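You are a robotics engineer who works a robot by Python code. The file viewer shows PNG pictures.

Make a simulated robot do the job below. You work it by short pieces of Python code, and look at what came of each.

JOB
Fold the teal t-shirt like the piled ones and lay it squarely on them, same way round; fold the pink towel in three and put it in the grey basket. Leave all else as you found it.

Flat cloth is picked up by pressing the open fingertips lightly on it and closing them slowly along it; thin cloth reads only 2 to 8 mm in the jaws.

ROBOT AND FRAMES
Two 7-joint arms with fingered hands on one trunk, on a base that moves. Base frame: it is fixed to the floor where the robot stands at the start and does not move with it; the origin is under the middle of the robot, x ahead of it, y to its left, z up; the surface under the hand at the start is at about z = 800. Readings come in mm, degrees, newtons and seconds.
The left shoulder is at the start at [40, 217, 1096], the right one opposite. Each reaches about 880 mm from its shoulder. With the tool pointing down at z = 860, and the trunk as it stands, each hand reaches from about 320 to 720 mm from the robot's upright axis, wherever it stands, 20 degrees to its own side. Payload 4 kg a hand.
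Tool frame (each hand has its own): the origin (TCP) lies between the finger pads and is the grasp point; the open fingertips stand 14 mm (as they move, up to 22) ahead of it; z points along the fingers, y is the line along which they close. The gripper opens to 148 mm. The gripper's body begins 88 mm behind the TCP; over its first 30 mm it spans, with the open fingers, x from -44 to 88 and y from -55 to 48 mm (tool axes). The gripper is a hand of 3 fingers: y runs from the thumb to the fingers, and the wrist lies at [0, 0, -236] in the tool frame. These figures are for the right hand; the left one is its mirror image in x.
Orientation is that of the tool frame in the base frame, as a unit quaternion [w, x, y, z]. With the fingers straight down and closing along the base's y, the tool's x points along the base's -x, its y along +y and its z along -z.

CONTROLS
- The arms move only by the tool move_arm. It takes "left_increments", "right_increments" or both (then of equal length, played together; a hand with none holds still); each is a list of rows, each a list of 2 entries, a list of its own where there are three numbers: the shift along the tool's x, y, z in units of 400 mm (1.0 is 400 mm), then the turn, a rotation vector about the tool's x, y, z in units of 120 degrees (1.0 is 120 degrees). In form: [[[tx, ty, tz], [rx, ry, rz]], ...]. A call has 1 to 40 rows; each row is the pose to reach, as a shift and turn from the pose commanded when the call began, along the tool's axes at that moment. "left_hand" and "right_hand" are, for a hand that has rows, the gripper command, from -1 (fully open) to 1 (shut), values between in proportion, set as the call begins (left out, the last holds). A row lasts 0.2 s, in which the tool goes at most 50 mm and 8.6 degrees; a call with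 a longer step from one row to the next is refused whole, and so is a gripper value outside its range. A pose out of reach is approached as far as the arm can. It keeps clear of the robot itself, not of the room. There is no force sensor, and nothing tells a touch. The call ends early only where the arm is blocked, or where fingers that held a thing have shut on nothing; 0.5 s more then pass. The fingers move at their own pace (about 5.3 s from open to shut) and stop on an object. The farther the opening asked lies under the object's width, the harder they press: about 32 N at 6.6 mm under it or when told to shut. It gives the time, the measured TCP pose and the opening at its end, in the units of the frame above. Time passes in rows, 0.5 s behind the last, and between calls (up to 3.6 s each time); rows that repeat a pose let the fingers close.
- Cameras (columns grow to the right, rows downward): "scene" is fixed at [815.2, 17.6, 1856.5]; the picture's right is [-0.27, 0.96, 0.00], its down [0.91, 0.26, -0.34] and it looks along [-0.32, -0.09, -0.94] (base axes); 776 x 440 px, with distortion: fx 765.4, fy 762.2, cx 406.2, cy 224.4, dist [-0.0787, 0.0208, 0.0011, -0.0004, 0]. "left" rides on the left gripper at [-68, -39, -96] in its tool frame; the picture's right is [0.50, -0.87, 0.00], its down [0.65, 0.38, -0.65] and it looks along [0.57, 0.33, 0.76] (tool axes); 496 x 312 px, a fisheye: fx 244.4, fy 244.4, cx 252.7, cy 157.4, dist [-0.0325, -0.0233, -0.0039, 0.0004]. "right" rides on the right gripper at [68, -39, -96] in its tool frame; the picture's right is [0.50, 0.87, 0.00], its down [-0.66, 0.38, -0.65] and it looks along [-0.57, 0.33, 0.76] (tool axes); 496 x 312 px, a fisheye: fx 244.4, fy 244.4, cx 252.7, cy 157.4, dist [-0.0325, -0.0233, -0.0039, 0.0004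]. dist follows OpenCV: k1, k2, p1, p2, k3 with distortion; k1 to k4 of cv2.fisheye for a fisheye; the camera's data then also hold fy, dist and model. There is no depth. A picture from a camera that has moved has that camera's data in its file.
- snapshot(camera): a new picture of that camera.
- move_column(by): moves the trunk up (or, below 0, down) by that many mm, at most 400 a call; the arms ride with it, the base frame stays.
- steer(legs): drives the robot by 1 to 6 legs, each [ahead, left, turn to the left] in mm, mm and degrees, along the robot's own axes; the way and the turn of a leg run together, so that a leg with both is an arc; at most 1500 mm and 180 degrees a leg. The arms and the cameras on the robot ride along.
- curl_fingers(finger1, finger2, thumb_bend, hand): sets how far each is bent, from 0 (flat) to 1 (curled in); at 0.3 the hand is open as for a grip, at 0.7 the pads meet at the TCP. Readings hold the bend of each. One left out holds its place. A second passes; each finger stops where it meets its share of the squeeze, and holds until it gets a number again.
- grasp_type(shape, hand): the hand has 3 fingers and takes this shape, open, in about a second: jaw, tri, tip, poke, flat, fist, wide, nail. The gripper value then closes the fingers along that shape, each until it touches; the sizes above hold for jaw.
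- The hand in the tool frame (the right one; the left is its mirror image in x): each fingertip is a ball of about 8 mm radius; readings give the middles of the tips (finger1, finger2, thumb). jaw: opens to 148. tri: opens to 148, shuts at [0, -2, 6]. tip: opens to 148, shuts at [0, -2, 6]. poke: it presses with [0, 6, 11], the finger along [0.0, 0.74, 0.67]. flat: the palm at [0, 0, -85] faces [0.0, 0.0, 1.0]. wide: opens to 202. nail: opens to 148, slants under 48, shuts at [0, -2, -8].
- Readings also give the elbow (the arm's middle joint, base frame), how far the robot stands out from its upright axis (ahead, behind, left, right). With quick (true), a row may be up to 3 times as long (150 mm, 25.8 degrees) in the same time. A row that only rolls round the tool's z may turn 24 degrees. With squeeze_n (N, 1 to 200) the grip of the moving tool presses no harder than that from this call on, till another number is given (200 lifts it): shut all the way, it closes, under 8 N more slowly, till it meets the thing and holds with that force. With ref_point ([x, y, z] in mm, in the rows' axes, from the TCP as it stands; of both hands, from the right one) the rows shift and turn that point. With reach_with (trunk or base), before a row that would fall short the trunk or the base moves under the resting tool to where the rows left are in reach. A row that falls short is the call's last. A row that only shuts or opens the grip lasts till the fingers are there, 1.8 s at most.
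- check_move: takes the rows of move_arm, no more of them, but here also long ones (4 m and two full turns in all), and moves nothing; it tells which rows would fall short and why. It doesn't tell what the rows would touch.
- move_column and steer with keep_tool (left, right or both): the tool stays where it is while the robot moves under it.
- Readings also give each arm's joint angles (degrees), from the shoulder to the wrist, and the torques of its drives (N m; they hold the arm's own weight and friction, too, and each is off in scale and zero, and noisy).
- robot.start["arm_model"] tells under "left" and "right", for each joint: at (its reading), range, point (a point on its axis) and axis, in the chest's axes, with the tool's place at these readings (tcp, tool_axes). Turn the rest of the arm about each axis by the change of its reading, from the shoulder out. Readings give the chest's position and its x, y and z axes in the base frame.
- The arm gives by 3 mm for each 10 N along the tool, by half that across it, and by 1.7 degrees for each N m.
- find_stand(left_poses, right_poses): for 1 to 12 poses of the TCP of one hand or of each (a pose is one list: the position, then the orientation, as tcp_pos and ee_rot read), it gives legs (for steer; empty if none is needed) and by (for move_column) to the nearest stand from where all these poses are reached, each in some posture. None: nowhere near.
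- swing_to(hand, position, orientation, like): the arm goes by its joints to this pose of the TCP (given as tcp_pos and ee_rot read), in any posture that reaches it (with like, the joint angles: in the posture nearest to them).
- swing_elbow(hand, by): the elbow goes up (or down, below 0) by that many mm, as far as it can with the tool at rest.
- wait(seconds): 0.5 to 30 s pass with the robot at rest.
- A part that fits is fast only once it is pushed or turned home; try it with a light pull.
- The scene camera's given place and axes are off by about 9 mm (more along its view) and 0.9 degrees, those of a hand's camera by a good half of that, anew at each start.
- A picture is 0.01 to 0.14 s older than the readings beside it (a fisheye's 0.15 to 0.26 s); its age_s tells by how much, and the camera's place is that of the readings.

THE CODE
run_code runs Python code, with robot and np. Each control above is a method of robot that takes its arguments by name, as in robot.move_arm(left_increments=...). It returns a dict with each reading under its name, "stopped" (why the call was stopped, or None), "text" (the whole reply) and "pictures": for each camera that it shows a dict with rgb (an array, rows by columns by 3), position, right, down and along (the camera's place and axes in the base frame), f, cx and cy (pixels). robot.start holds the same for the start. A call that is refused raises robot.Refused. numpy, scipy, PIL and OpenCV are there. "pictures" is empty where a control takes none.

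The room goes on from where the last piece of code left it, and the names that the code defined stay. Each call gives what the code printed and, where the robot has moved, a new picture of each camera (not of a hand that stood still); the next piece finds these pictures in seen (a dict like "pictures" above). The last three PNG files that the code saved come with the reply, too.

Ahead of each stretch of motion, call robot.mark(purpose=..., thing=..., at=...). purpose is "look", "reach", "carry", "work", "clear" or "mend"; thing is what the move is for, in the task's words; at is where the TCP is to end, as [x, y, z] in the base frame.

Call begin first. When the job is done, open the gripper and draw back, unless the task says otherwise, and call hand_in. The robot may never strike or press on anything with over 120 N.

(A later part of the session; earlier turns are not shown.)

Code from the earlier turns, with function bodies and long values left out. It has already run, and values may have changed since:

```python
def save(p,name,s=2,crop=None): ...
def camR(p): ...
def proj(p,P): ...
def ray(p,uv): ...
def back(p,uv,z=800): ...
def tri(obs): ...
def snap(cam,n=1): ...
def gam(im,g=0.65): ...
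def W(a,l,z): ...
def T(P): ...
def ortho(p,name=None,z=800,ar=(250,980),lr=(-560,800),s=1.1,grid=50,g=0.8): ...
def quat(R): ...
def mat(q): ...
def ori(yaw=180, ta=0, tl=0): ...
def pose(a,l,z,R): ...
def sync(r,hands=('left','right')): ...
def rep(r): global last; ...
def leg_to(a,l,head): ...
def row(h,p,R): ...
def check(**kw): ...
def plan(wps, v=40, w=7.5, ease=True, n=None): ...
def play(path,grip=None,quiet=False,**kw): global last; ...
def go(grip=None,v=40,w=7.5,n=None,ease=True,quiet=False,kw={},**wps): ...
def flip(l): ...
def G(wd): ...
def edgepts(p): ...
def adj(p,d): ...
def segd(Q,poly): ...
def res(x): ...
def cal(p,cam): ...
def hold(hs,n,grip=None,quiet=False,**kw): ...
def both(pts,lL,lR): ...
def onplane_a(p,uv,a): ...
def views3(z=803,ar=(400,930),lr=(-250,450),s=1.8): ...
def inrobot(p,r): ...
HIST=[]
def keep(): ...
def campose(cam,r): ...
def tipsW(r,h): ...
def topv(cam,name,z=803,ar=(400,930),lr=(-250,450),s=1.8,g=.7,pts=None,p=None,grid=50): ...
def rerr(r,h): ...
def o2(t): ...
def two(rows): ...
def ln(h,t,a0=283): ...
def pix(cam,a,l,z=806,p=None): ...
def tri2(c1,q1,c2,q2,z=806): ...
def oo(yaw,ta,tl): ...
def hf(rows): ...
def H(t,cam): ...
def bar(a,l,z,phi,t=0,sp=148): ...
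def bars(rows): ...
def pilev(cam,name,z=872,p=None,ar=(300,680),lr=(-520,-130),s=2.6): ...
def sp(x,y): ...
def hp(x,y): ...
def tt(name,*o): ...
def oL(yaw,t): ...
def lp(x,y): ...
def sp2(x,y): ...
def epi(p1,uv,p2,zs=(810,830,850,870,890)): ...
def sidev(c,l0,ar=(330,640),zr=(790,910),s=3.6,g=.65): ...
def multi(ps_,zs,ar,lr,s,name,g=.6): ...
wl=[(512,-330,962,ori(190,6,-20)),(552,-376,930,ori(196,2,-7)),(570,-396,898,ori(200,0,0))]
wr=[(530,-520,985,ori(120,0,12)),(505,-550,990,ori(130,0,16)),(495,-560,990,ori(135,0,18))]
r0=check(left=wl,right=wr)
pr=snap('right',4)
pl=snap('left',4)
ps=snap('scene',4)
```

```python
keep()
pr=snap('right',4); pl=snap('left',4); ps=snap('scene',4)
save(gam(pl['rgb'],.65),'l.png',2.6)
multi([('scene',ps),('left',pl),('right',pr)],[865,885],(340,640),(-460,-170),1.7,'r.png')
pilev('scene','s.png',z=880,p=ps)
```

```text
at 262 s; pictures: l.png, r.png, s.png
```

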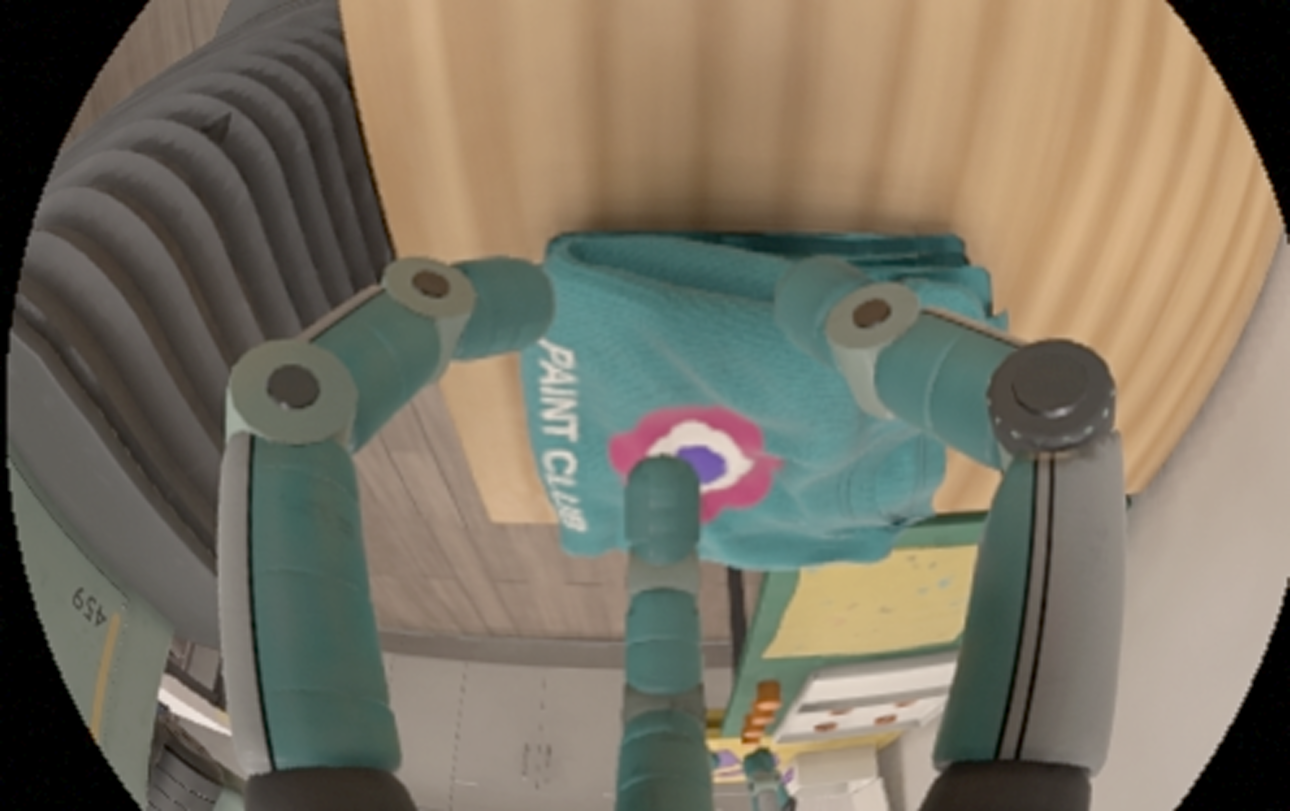

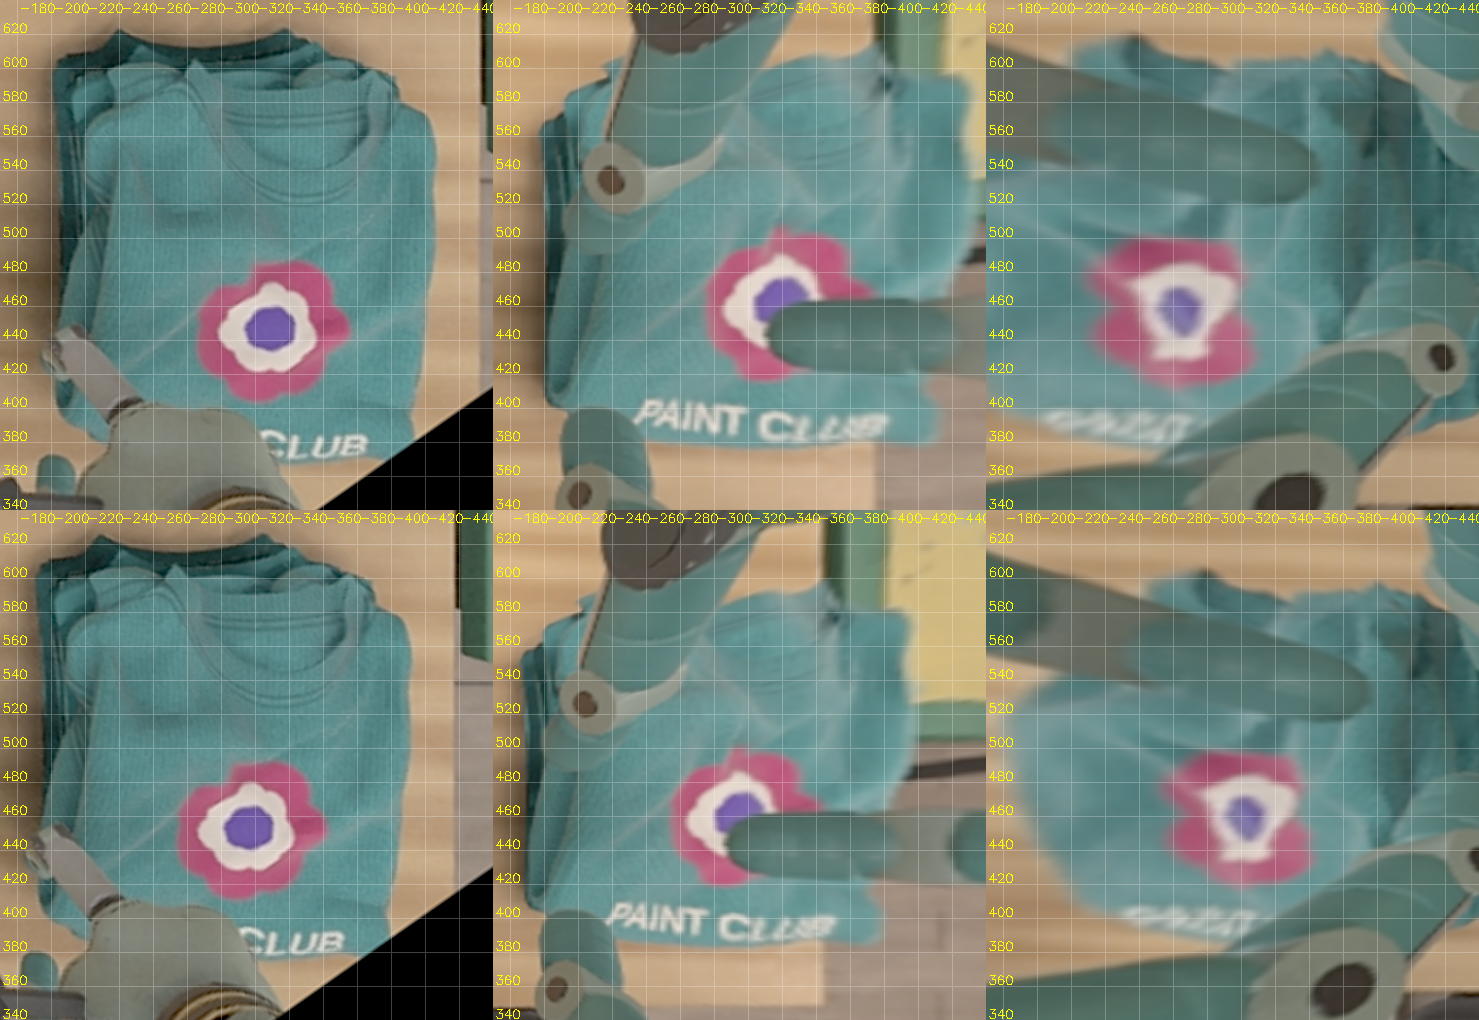

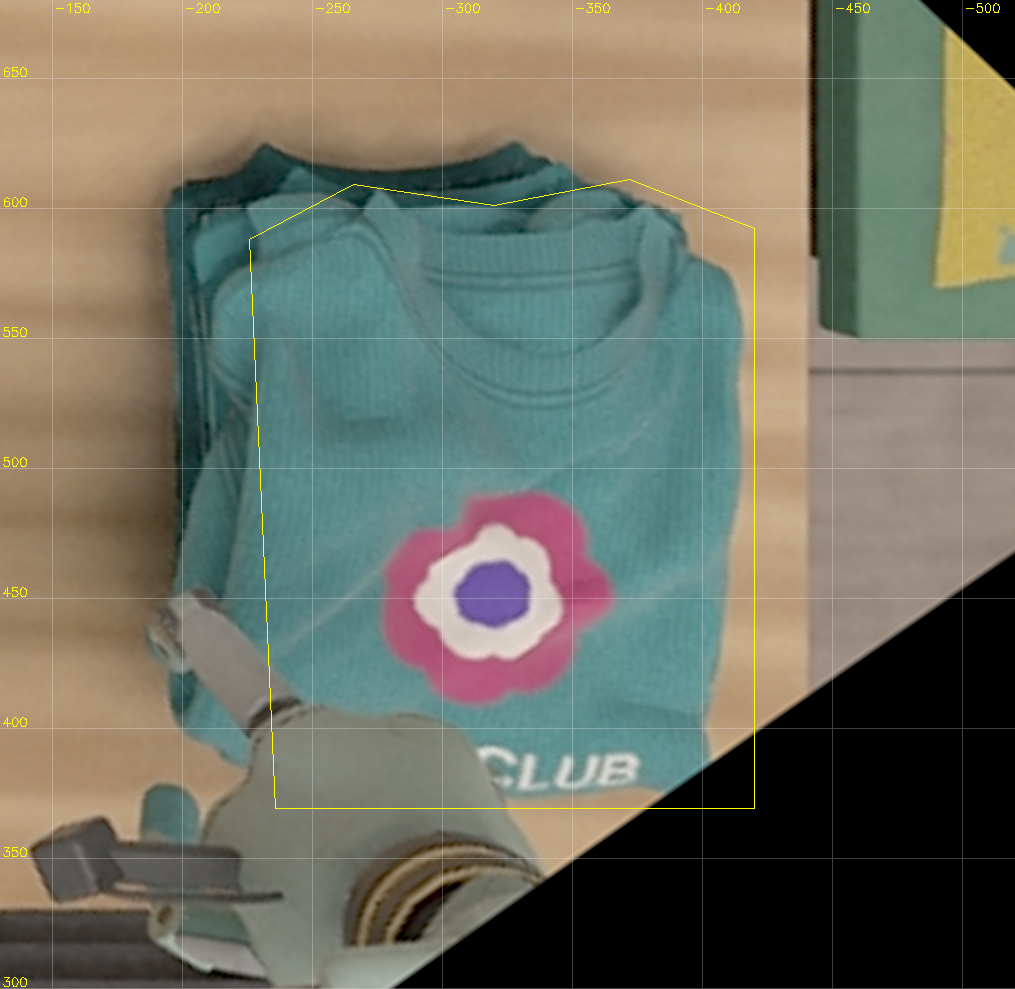

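```python
robot.mark(purpose="work",thing="teal t-shirt",at=W(408,-385,882).round().tolist())
wl=[(442,-110,1000,ori(205,0,-3)),(445,-50,1010,ori(200,0,0)),(448,-20,1015,ori(198,0,3))]
wr=[(450,-450,965,ori(152,0,9)),(416,-372,925,ori(172,0,1)),(412,-364,883,ori(175))]
r0=check(left=wl,right=wr)
go(left=wl,right=wr,v=[40,35,14],grip={'right':G(44)})
```

```text
every row is in reach
left fingertips at the last pose, as now bent (base frame): [[401.0, -137.0, 1010.0], [399.0, -195.0, 1007.0], [449.0, -167.0, 1009.0]]
right fingertips at the last pose, as now bent (base frame): [[250.0, -493.0, 877.0], [266.0, -456.0, 877.0], [291.0, -489.0, 877.0]]
t 265.5 stopped None base [-104.2, -257.5, -19.2] chest z 1094.4
  left [ 448.2  -19.9 1014.5] err [ 0.2  0.1 -0.5] 0.2 w 50.2 bend [0.57, 0.56, 0.57] tips [[424.0, 3.0, 1009.0], [441.0, -53.0, 1007.0], [480.0, -10.0, 1009.0]]
     j [110.4, 46.7, -89.5, 104.5, -121.3, 130.3, 30.0] tq [15.86, -3.13, 5.78, -1.99, -0.22, -0.18, 0.08] elb [ 280.  186. 1190.]
  right [ 412.2 -362.6  884.4] err [0.2 1.4 1.4] 0.2 w 43.8 bend [0.58, 0.58, 0.58] tips [[395.0, -387.0, 878.0], [400.0, -336.0, 878.0], [442.0, -365.0, 878.0]]
     j [103.9, 27.5, -102.6, 115.2, -110.1, 94.7, 62.1] tq [22.26, -0.27, 5.95, -1.94, 0.18, -0.07, -0.22] elb [ 357. -635. 1170.]
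at 266 s; pictures: scene, right, left
```

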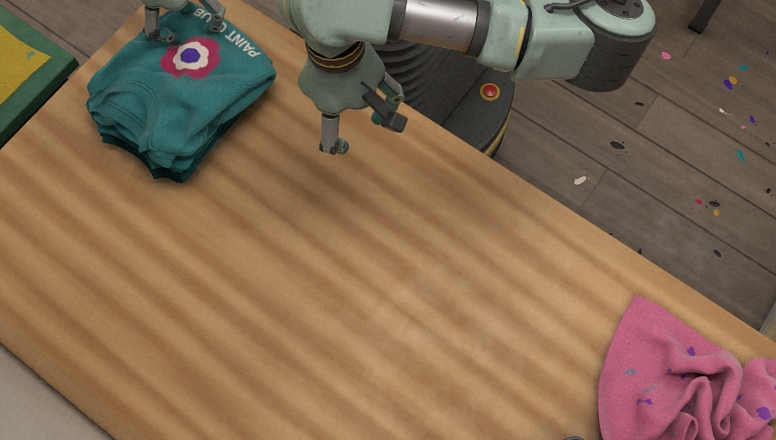

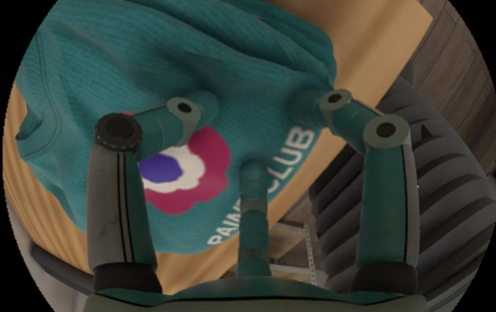

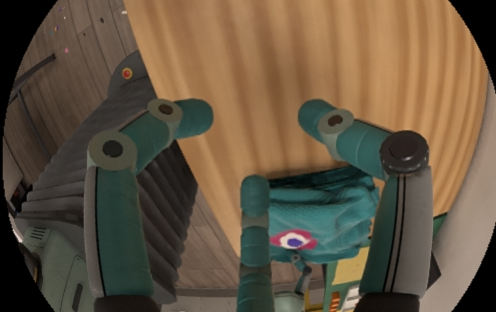

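```python
keep()
ps0=snap('scene',4)
r=go(right=[(409,-384,882,ori(175))],v=7,ease=False)
ps=snap('scene',4)
multi([('scene',ps0),('scene',ps)],[875],(340,640),(-460,-170),2.4,'s.png')
```

```text
t 267.4 stopped None base [-104.2, -257.4, -19.2] chest z 1095.0
  left [ 448.1  -19.4 1014.4] err [ 0.1  0.6 -0.6] 0.2 w 50.2 bend [0.57, 0.56, 0.57] tips [[423.0, 4.0, 1009.0], [441.0, -52.0, 1006.0], [480.0, -9.0, 1009.0]]
     j [110.3, 46.7, -89.5, 104.5, -121.3, 130.3, 30.0] tq [15.78, -3.15, 5.58, -2.19, -0.21, -0.14, 0.12] elb [ 280.  186. 1190.]
  right [ 409.5 -381.2  883.8] err [0.5 2.8 1.8] 0.5 w 46.5 bend [0.58, 0.57, 0.57] tips [[392.0, -405.0, 878.0], [396.0, -353.0, 877.0], [440.0, -384.0, 879.0]]
     j [104.8, 30.5, -104.2, 117.1, -109.6, 93.3, 61.2] tq [21.97, 0.84, 4.95, -2.28, -0.25, 0.29, -0.1] elb [ 348. -653. 1173.]
at 269 s; pictures: scene, right, s.png
```

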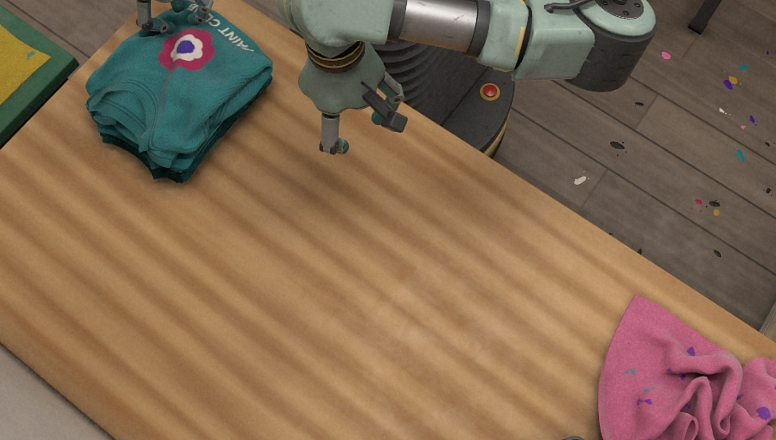

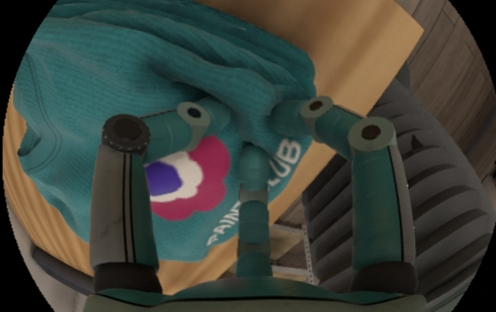

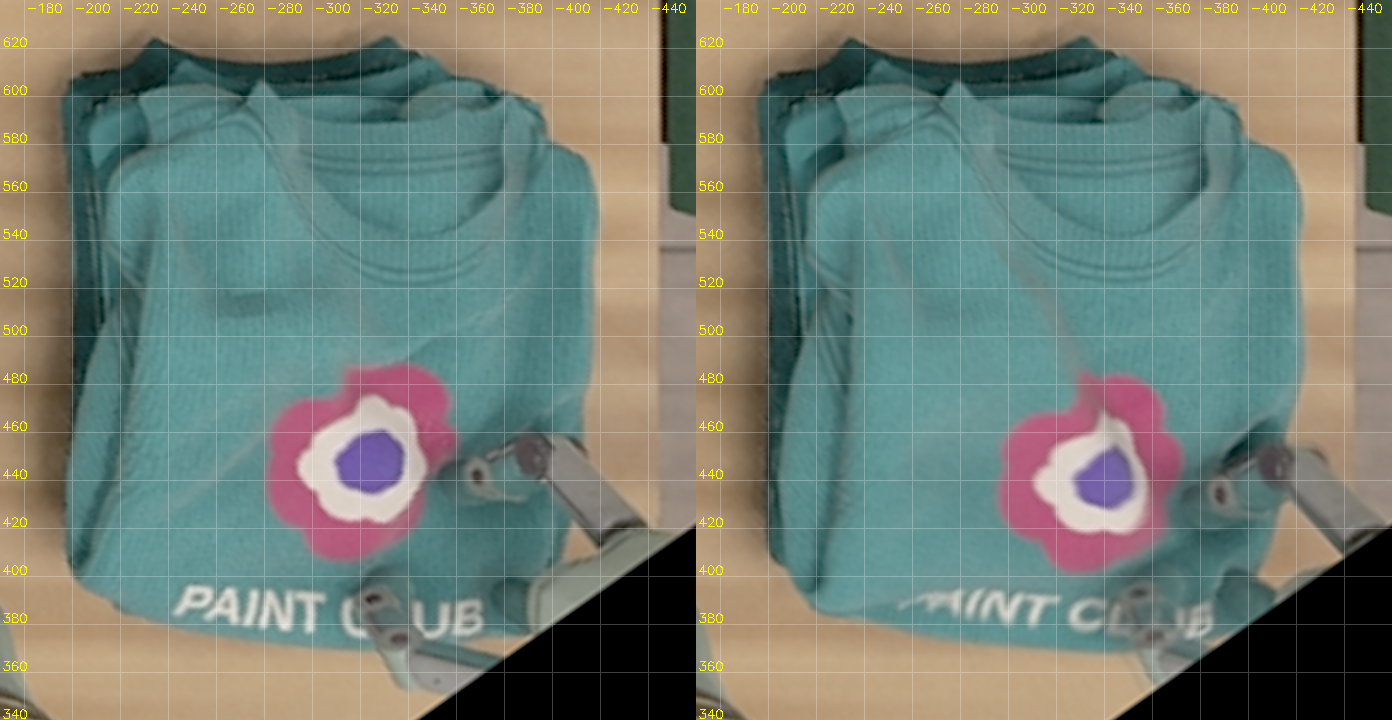

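```python
robot.mark(purpose="clear",thing="teal t-shirt",at=W(430,-400,1000).round().tolist())
r=go(right=[(409,-385,915,ori(175)),(425,-400,1000,ori(170))],v=[18,40])
ps=snap('scene',4); pr=snap('right',4)
multi([('scene',ps),('right',pr)],[878],(340,640),(-460,-170),2.4,'s.png')
save(gam(pr['rgb'],.65),'r.png',2.6)
```

```text
t 271.2 stopped None base [-104.2, -257.5, -19.2] chest z 1095.0
  left [ 448.2  -20.  1014.5] err [ 0.2  0.  -0.5] 0.2 w 50.2 bend [0.57, 0.56, 0.57] tips [[424.0, 3.0, 1009.0], [441.0, -53.0, 1007.0], [480.0, -10.0, 1009.0]]
     j [110.3, 46.7, -89.5, 104.5, -121.3, 130.3, 30.0] tq [16.95, -3.36, 6.22, -2.37, -0.23, -0.19, 0.08] elb [ 280.  186. 1190.]
  right [ 425.3 -400.1  999.3] err [ 0.3 -0.1 -0.7] 0.1 w 43.8 bend [0.58, 0.58, 0.58] tips [[406.0, -423.0, 993.0], [415.0, -373.0, 993.0], [455.0, -406.0, 993.0]]
     j [117.5, 32.0, -100.6, 109.2, -100.1, 105.1, 51.4] tq [22.65, -1.35, 6.47, -4.67, 0.01, 0.0, -0.23] elb [ 319. -661. 1241.]
at 271 s; pictures: scene, right, s.png, r.png
```

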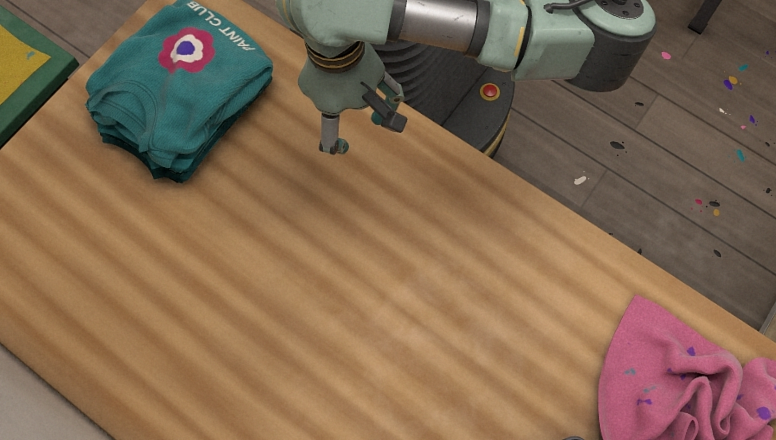

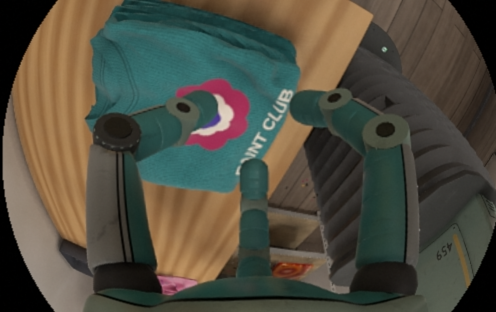

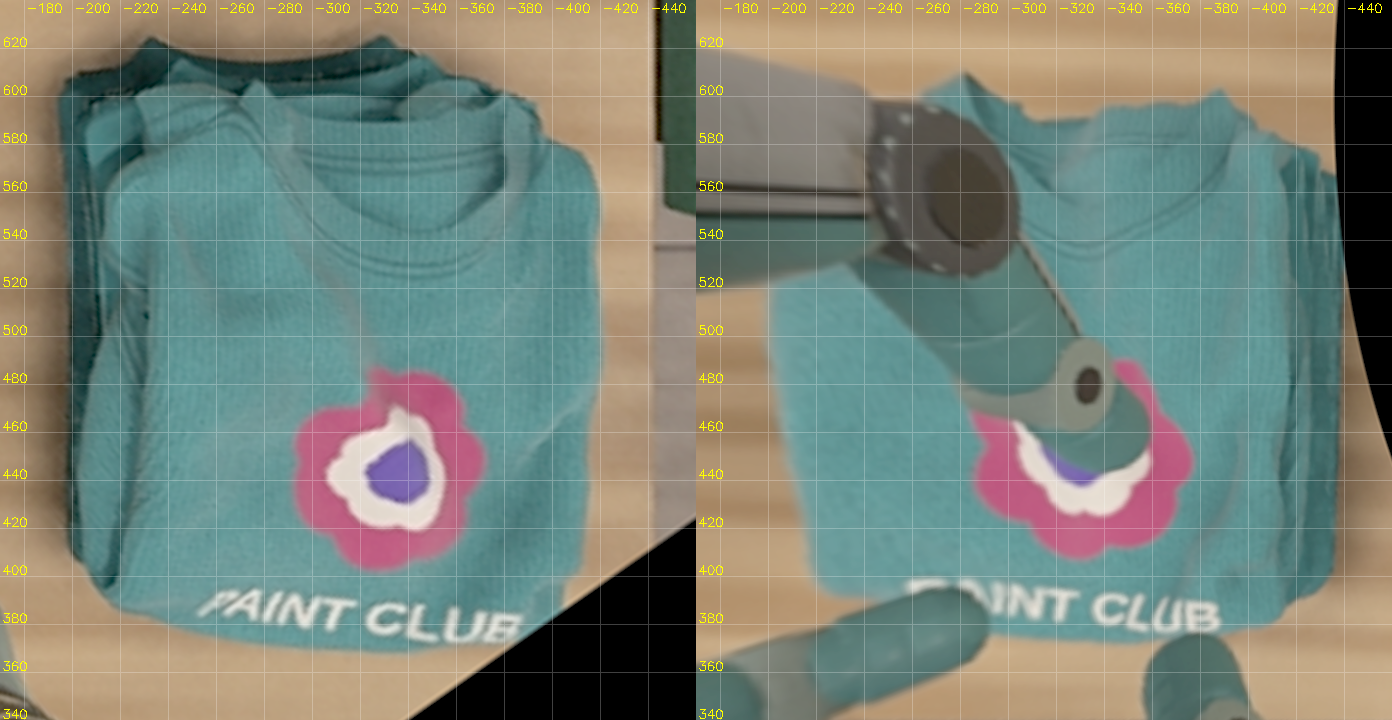

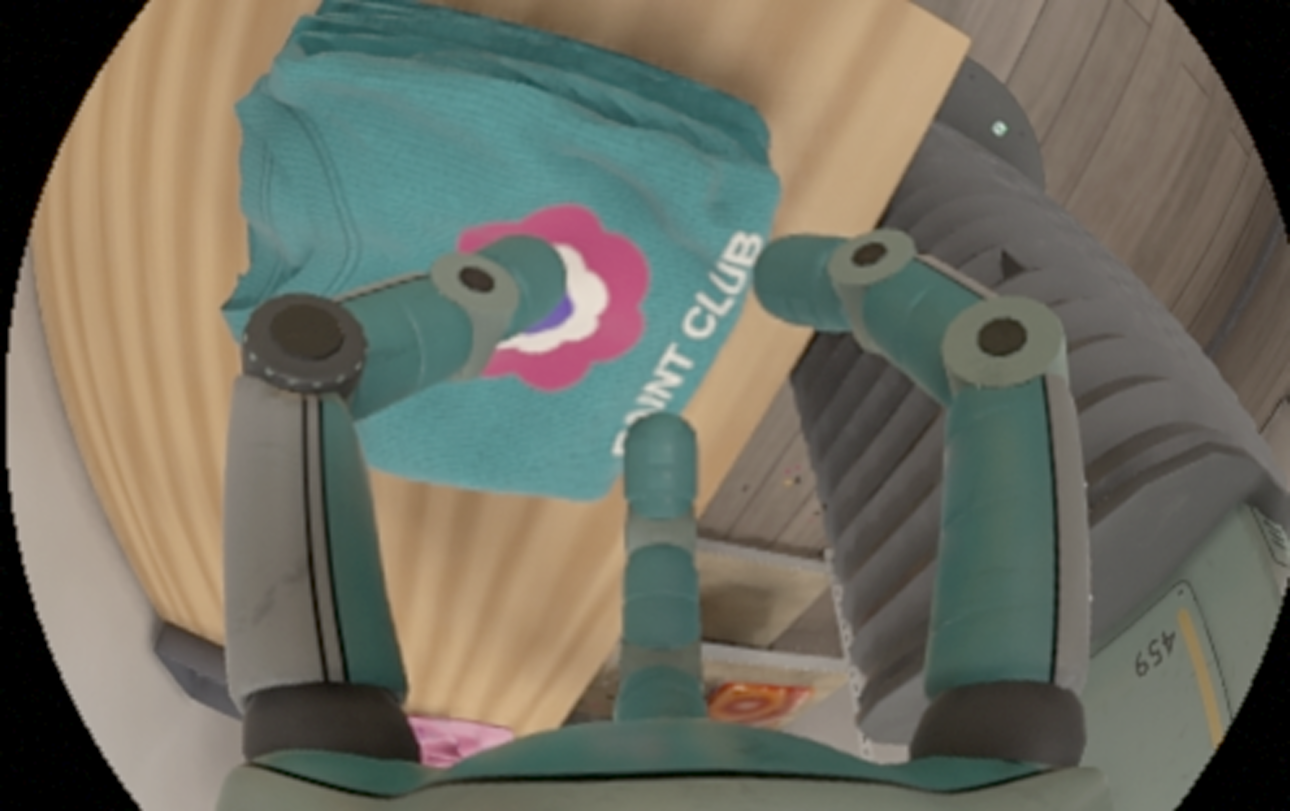

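```python
keep()
ps=snap('scene',8)
save(gam(ps['rgb'],.8),'s.png',5.5,crop=(560,270,776,440))
# which earlier hand pictures see the towel / basket best
for i,(r,s) in enumerate(HIST):
    for k,v in s.items():
        if k=='scene': continue
        im=v['rgb'].astype(int); m=(im[...,0]>im[...,1]+45)&(im[...,2]>im[...,1]+10)&(im[...,0]>150)
        if m.sum()>1500: print(i,r['clock'],k,m.sum(),T(np.array(v['position'])).round(0))
for k,v in robot.start['pictures'].items():
    im=v['rgb'].astype(int); m=(im[...,0]>im[...,1]+45)&(im[...,2]>im[...,1]+10)&(im[...,0]>150); print(k,m.sum(),T(np.array(v['position'])).round(0))
```

```text
40 231.7 left 1977 [ 576. -273. 1019.]
49 271.2 right 1769 [ 453. -473. 1096.]
scene 14448 [ 764.  286. 1856.]
right 278 [ 393. -148. 1099.]
left 7254 [ 457.  237. 1022.]
at 271 s; pictures: s.png
```

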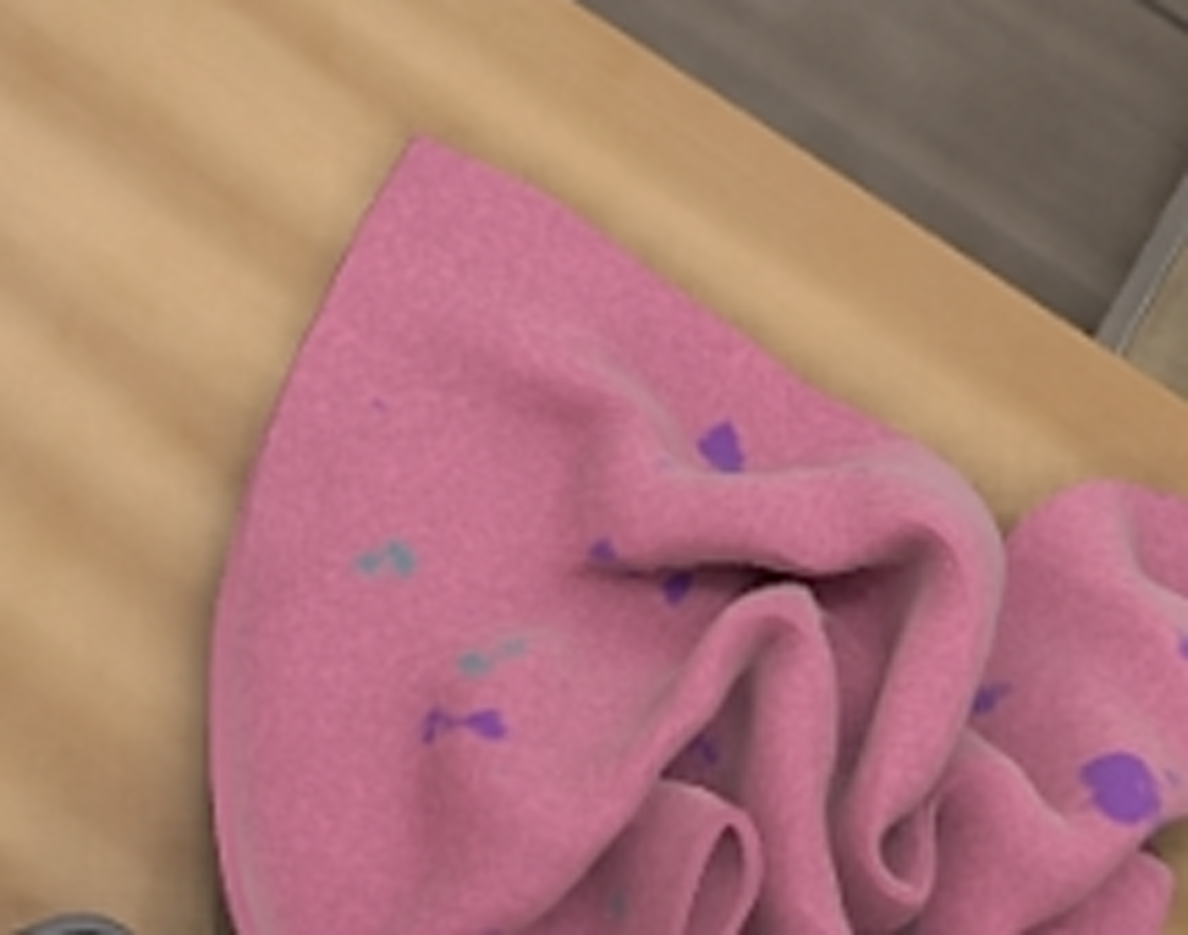

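```python
p0=robot.start['pictures']['left']
save(gam(p0['rgb'],.8),'l.png',2.8)
topv('left','r.png',z=810,ar=(270,950),lr=(280,800),s=1.7,p=p0,pts=[])
topv('scene','s.png',z=810,ar=(270,950),lr=(280,800),s=1.7,p=ps,pts=[])
```

```text
at 271 s; pictures: l.png, r.png, s.png
```

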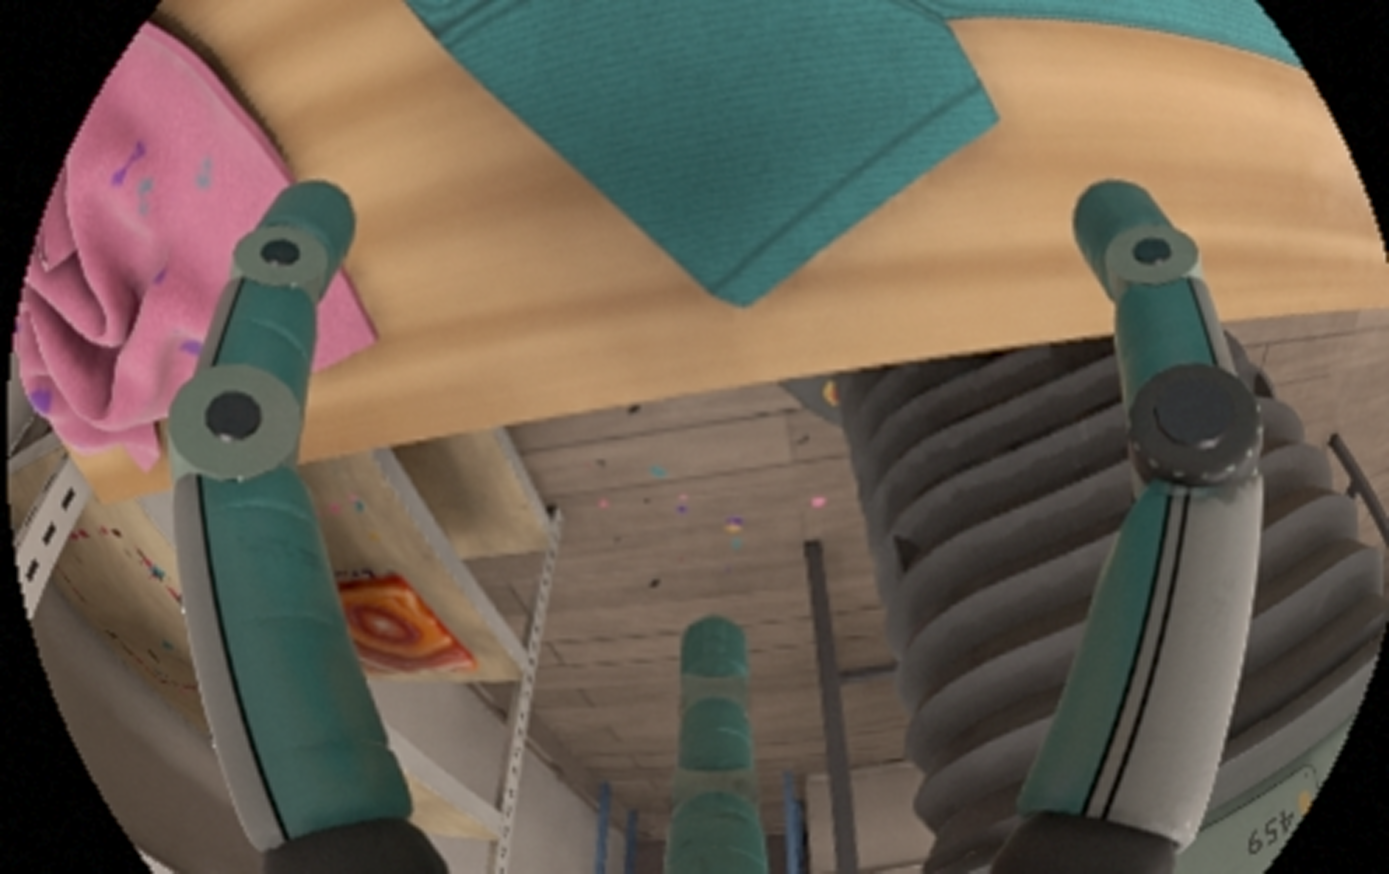

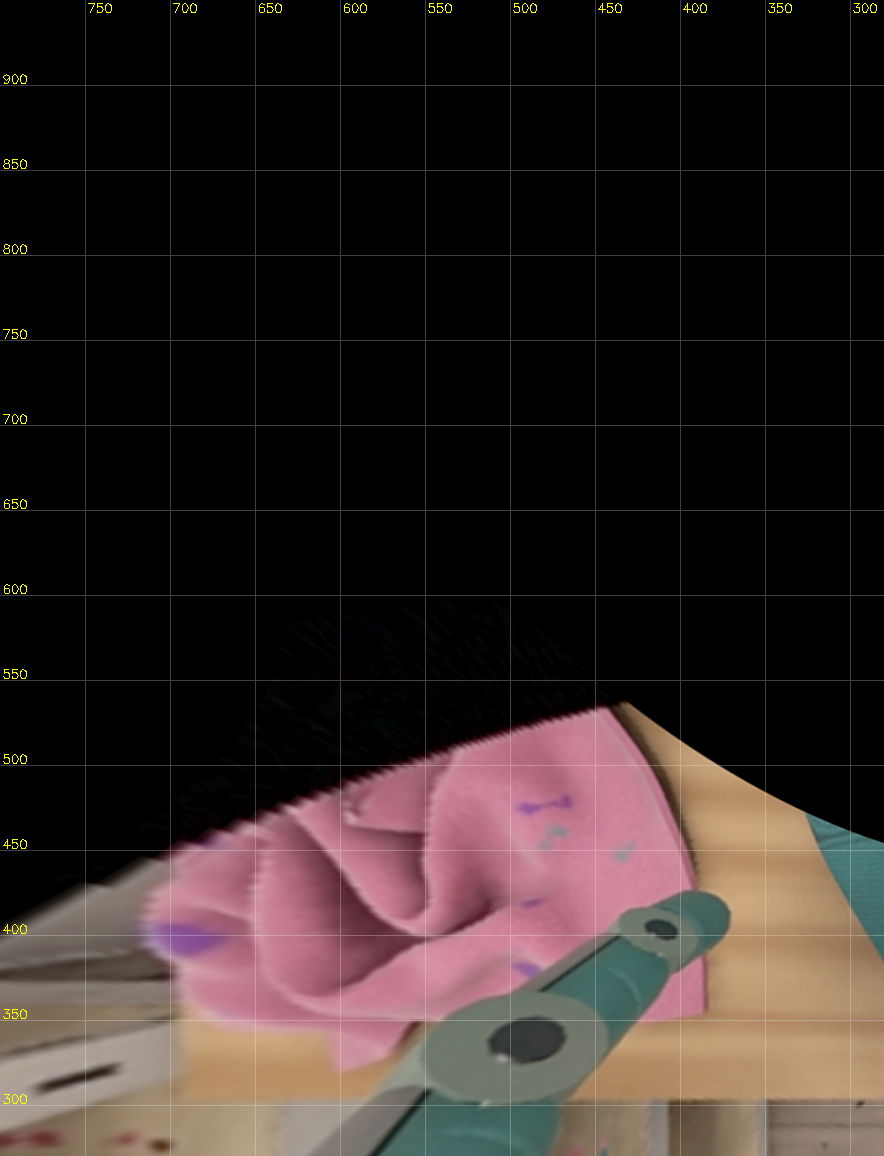

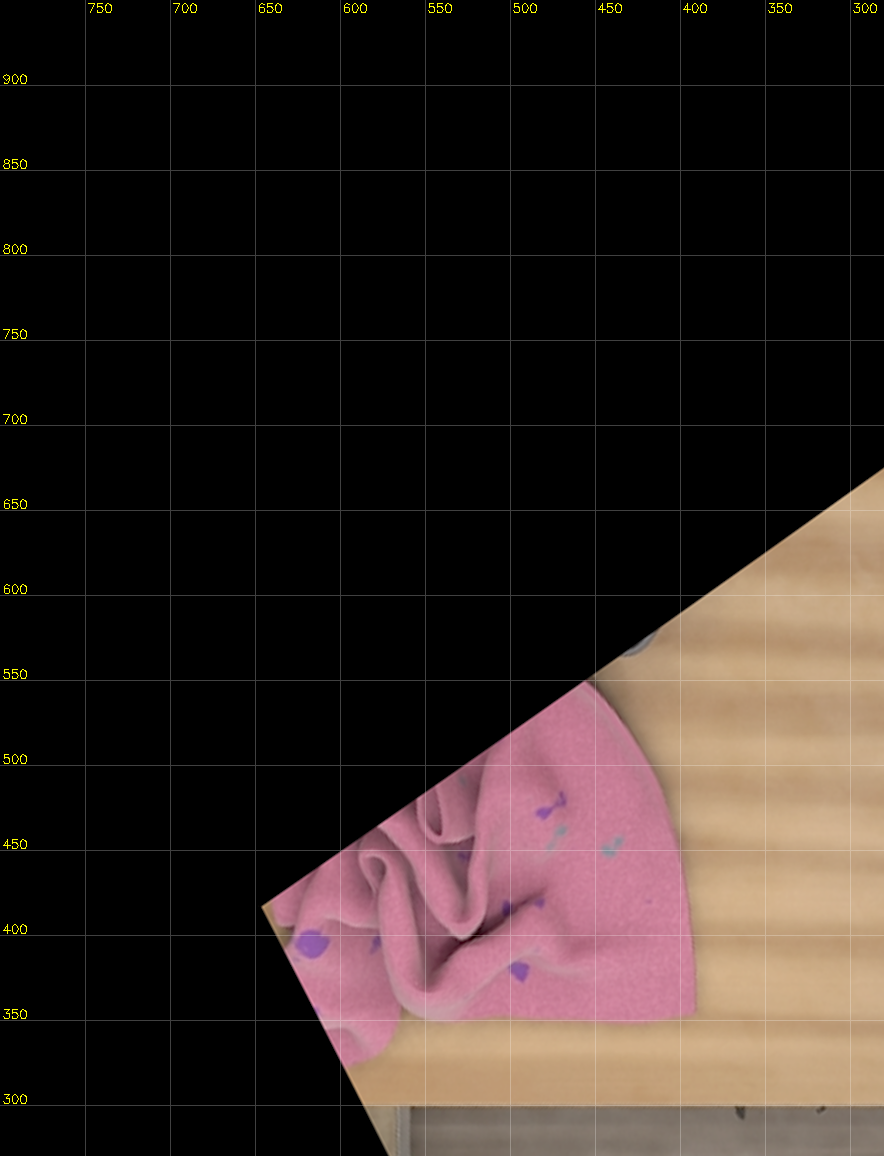

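```python
robot.mark(purpose="reach",thing="pink towel",at=W(400,335,1000).round().tolist())
wl=[(590,75,1030,ori(200,0,-4))]
wr=[(385,-160,1000,ori(165,0,-4))]
r0=check(left=wl,right=wr)
r=go(left=wl,right=wr,v=42,grip={'left':G(110),'right':G(110)})
print({k:v for k,v in r.items() if 'stand' in k or 'out' in k})
```

```text
every row is in reach
left fingertips at the last pose, as now bent (base frame): [[565.0, -95.0, 1022.0], [565.0, -153.0, 1026.0], [614.0, -123.0, 1023.0]]
right fingertips at the last pose, as now bent (base frame): [[283.0, -291.0, 995.0], [313.0, -249.0, 992.0], [335.0, -295.0, 994.0]]
t 273.3 stopped None base [-104.2, -257.5, -19.2] chest z 1095.0
  left [ 590.    75.5 1029.6] err [-0.   0.5 -0.4] 0.3 w 108.4 bend [0.4, 0.4, 0.41] tips [[542.0, 115.0, 1021.0], [580.0, 12.0, 1028.0], [649.0, 96.0, 1022.0]]
     j [111.1, 36.7, -99.8, 52.8, -119.2, 126.6, -8.2] tq [20.29, -3.28, 4.51, -1.83, -0.06, -0.2, 0.09] elb [ 317.  135. 1203.]
  right [ 384.8 -159.7  999.5] err [-0.2  0.3 -0.5] 0.3 w 106.2 bend [0.4, 0.4, 0.42] tips [[340.0, -205.0, 996.0], [367.0, -100.0, 989.0], [446.0, -176.0, 994.0]]
     j [116.1, -6.3, -95.2, 85.9, -97.8, 107.3, 70.4] tq [22.92, 5.79, 6.81, -4.53, -0.08, -0.01, -0.21] elb [ 351. -423. 1251.]
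{"left joints allow a turn about the tool's z of": [160.0, -200.0], "right joints allow a turn about the tool's z of": [100.0, -240.0], 'stands out': [690.0, 280.0, 480.0, 280.0]}
at 273 s; pictures: scene, right, left
```

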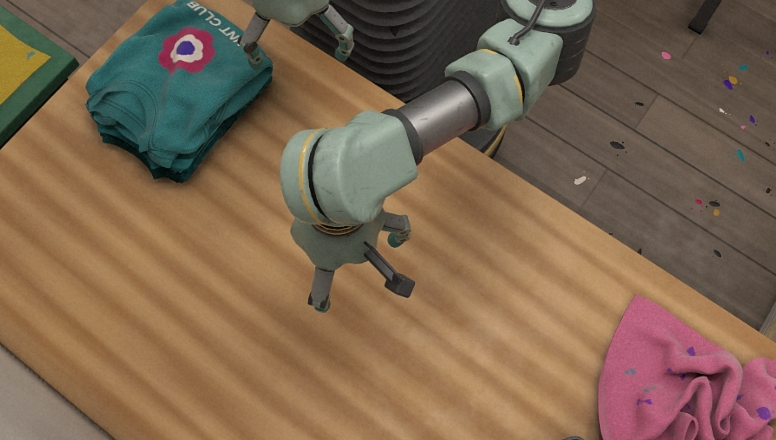

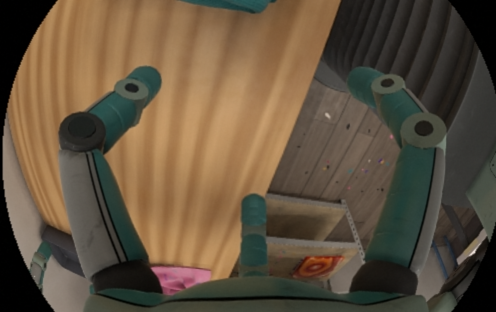

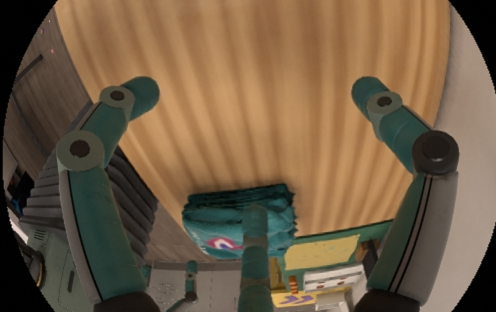

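```python
q=T(back(cal(seen['scene'],'scene'),np.array([[695.,32.]]),0)); print('leg foot',q)
if q[0]<-330 or q[1]>540:
    r=robot.steer(legs=[leg_to(10,212,-19.3)]); sync(r); rep(r); print(T(np.r_[r['robot x, y, heading'][:2],0]), r['stands out'])
```

```text
leg foot [-7.38130691e+02  2.33510094e+02  2.27373675e-13]
t 276.6 stopped None base [81.7, 201.9, -19.5] chest z 1095.0
  left [ 614.   563.9 1030.7] err [0. 0. 0.] 0.0 w 108.4 bend [0.4, 0.4, 0.41] tips [[566.0, 604.0, 1022.0], [604.0, 500.0, 1029.0], [673.0, 584.0, 1023.0]]
     j [111.2, 36.6, -99.8, 52.9, -119.3, 126.6, -8.1] tq [19.95, -2.74, 4.21, -2.19, -0.06, -0.14, 0.11] elb [ 341.  626. 1203.]
  right [407.6 329.9 999.6] err [0. 0. 0.] 0.0 w 106.2 bend [0.4, 0.4, 0.42] tips [[363.0, 285.0, 996.0], [390.0, 390.0, 989.0], [468.0, 314.0, 995.0]]
     j [116.0, -6.1, -95.2, 86.1, -97.9, 107.2, 70.5] tq [23.06, 4.49, 6.43, -5.13, 0.02, 0.06, -0.27] elb [ 374.   69. 1251.]
[ 10.37768186 217.55643801   0.        ] [690.0, 280.0, 480.0, 280.0]
at 277 s; pictures: scene, right, left
```

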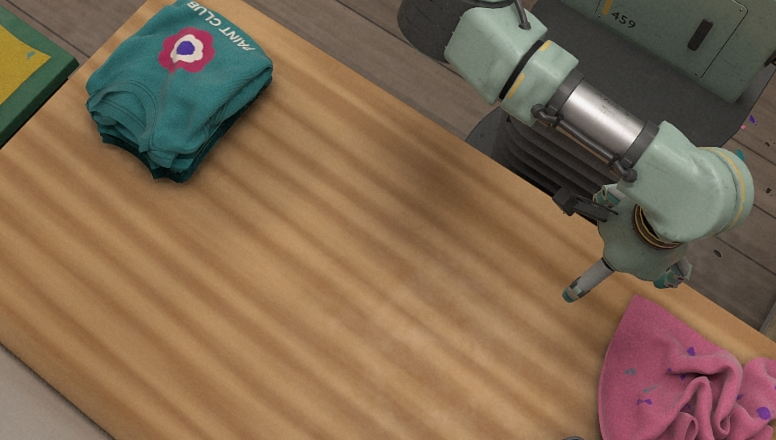

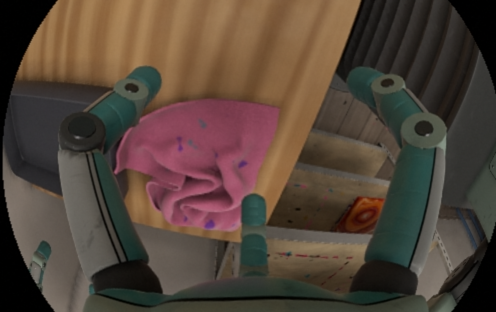

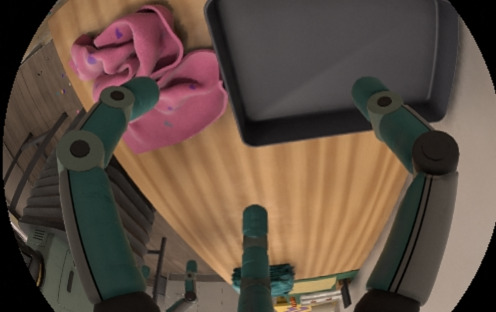

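```python
keep()
pr=snap('right',8); pl=snap('left',8); ps=snap('scene',6)
save(gam(pl['rgb'],.9),'l.png',6.5,crop=(55,0,255,165))
save(gam(pr['rgb'],.9),'r.png',6.5,crop=(100,85,295,245))
multi([('left',pl),('right',pr)],[815],(280,680),(360,730),2.0,'s.png',g=.9)
```

```text
at 277 s; pictures: l.png, r.png, s.png
```

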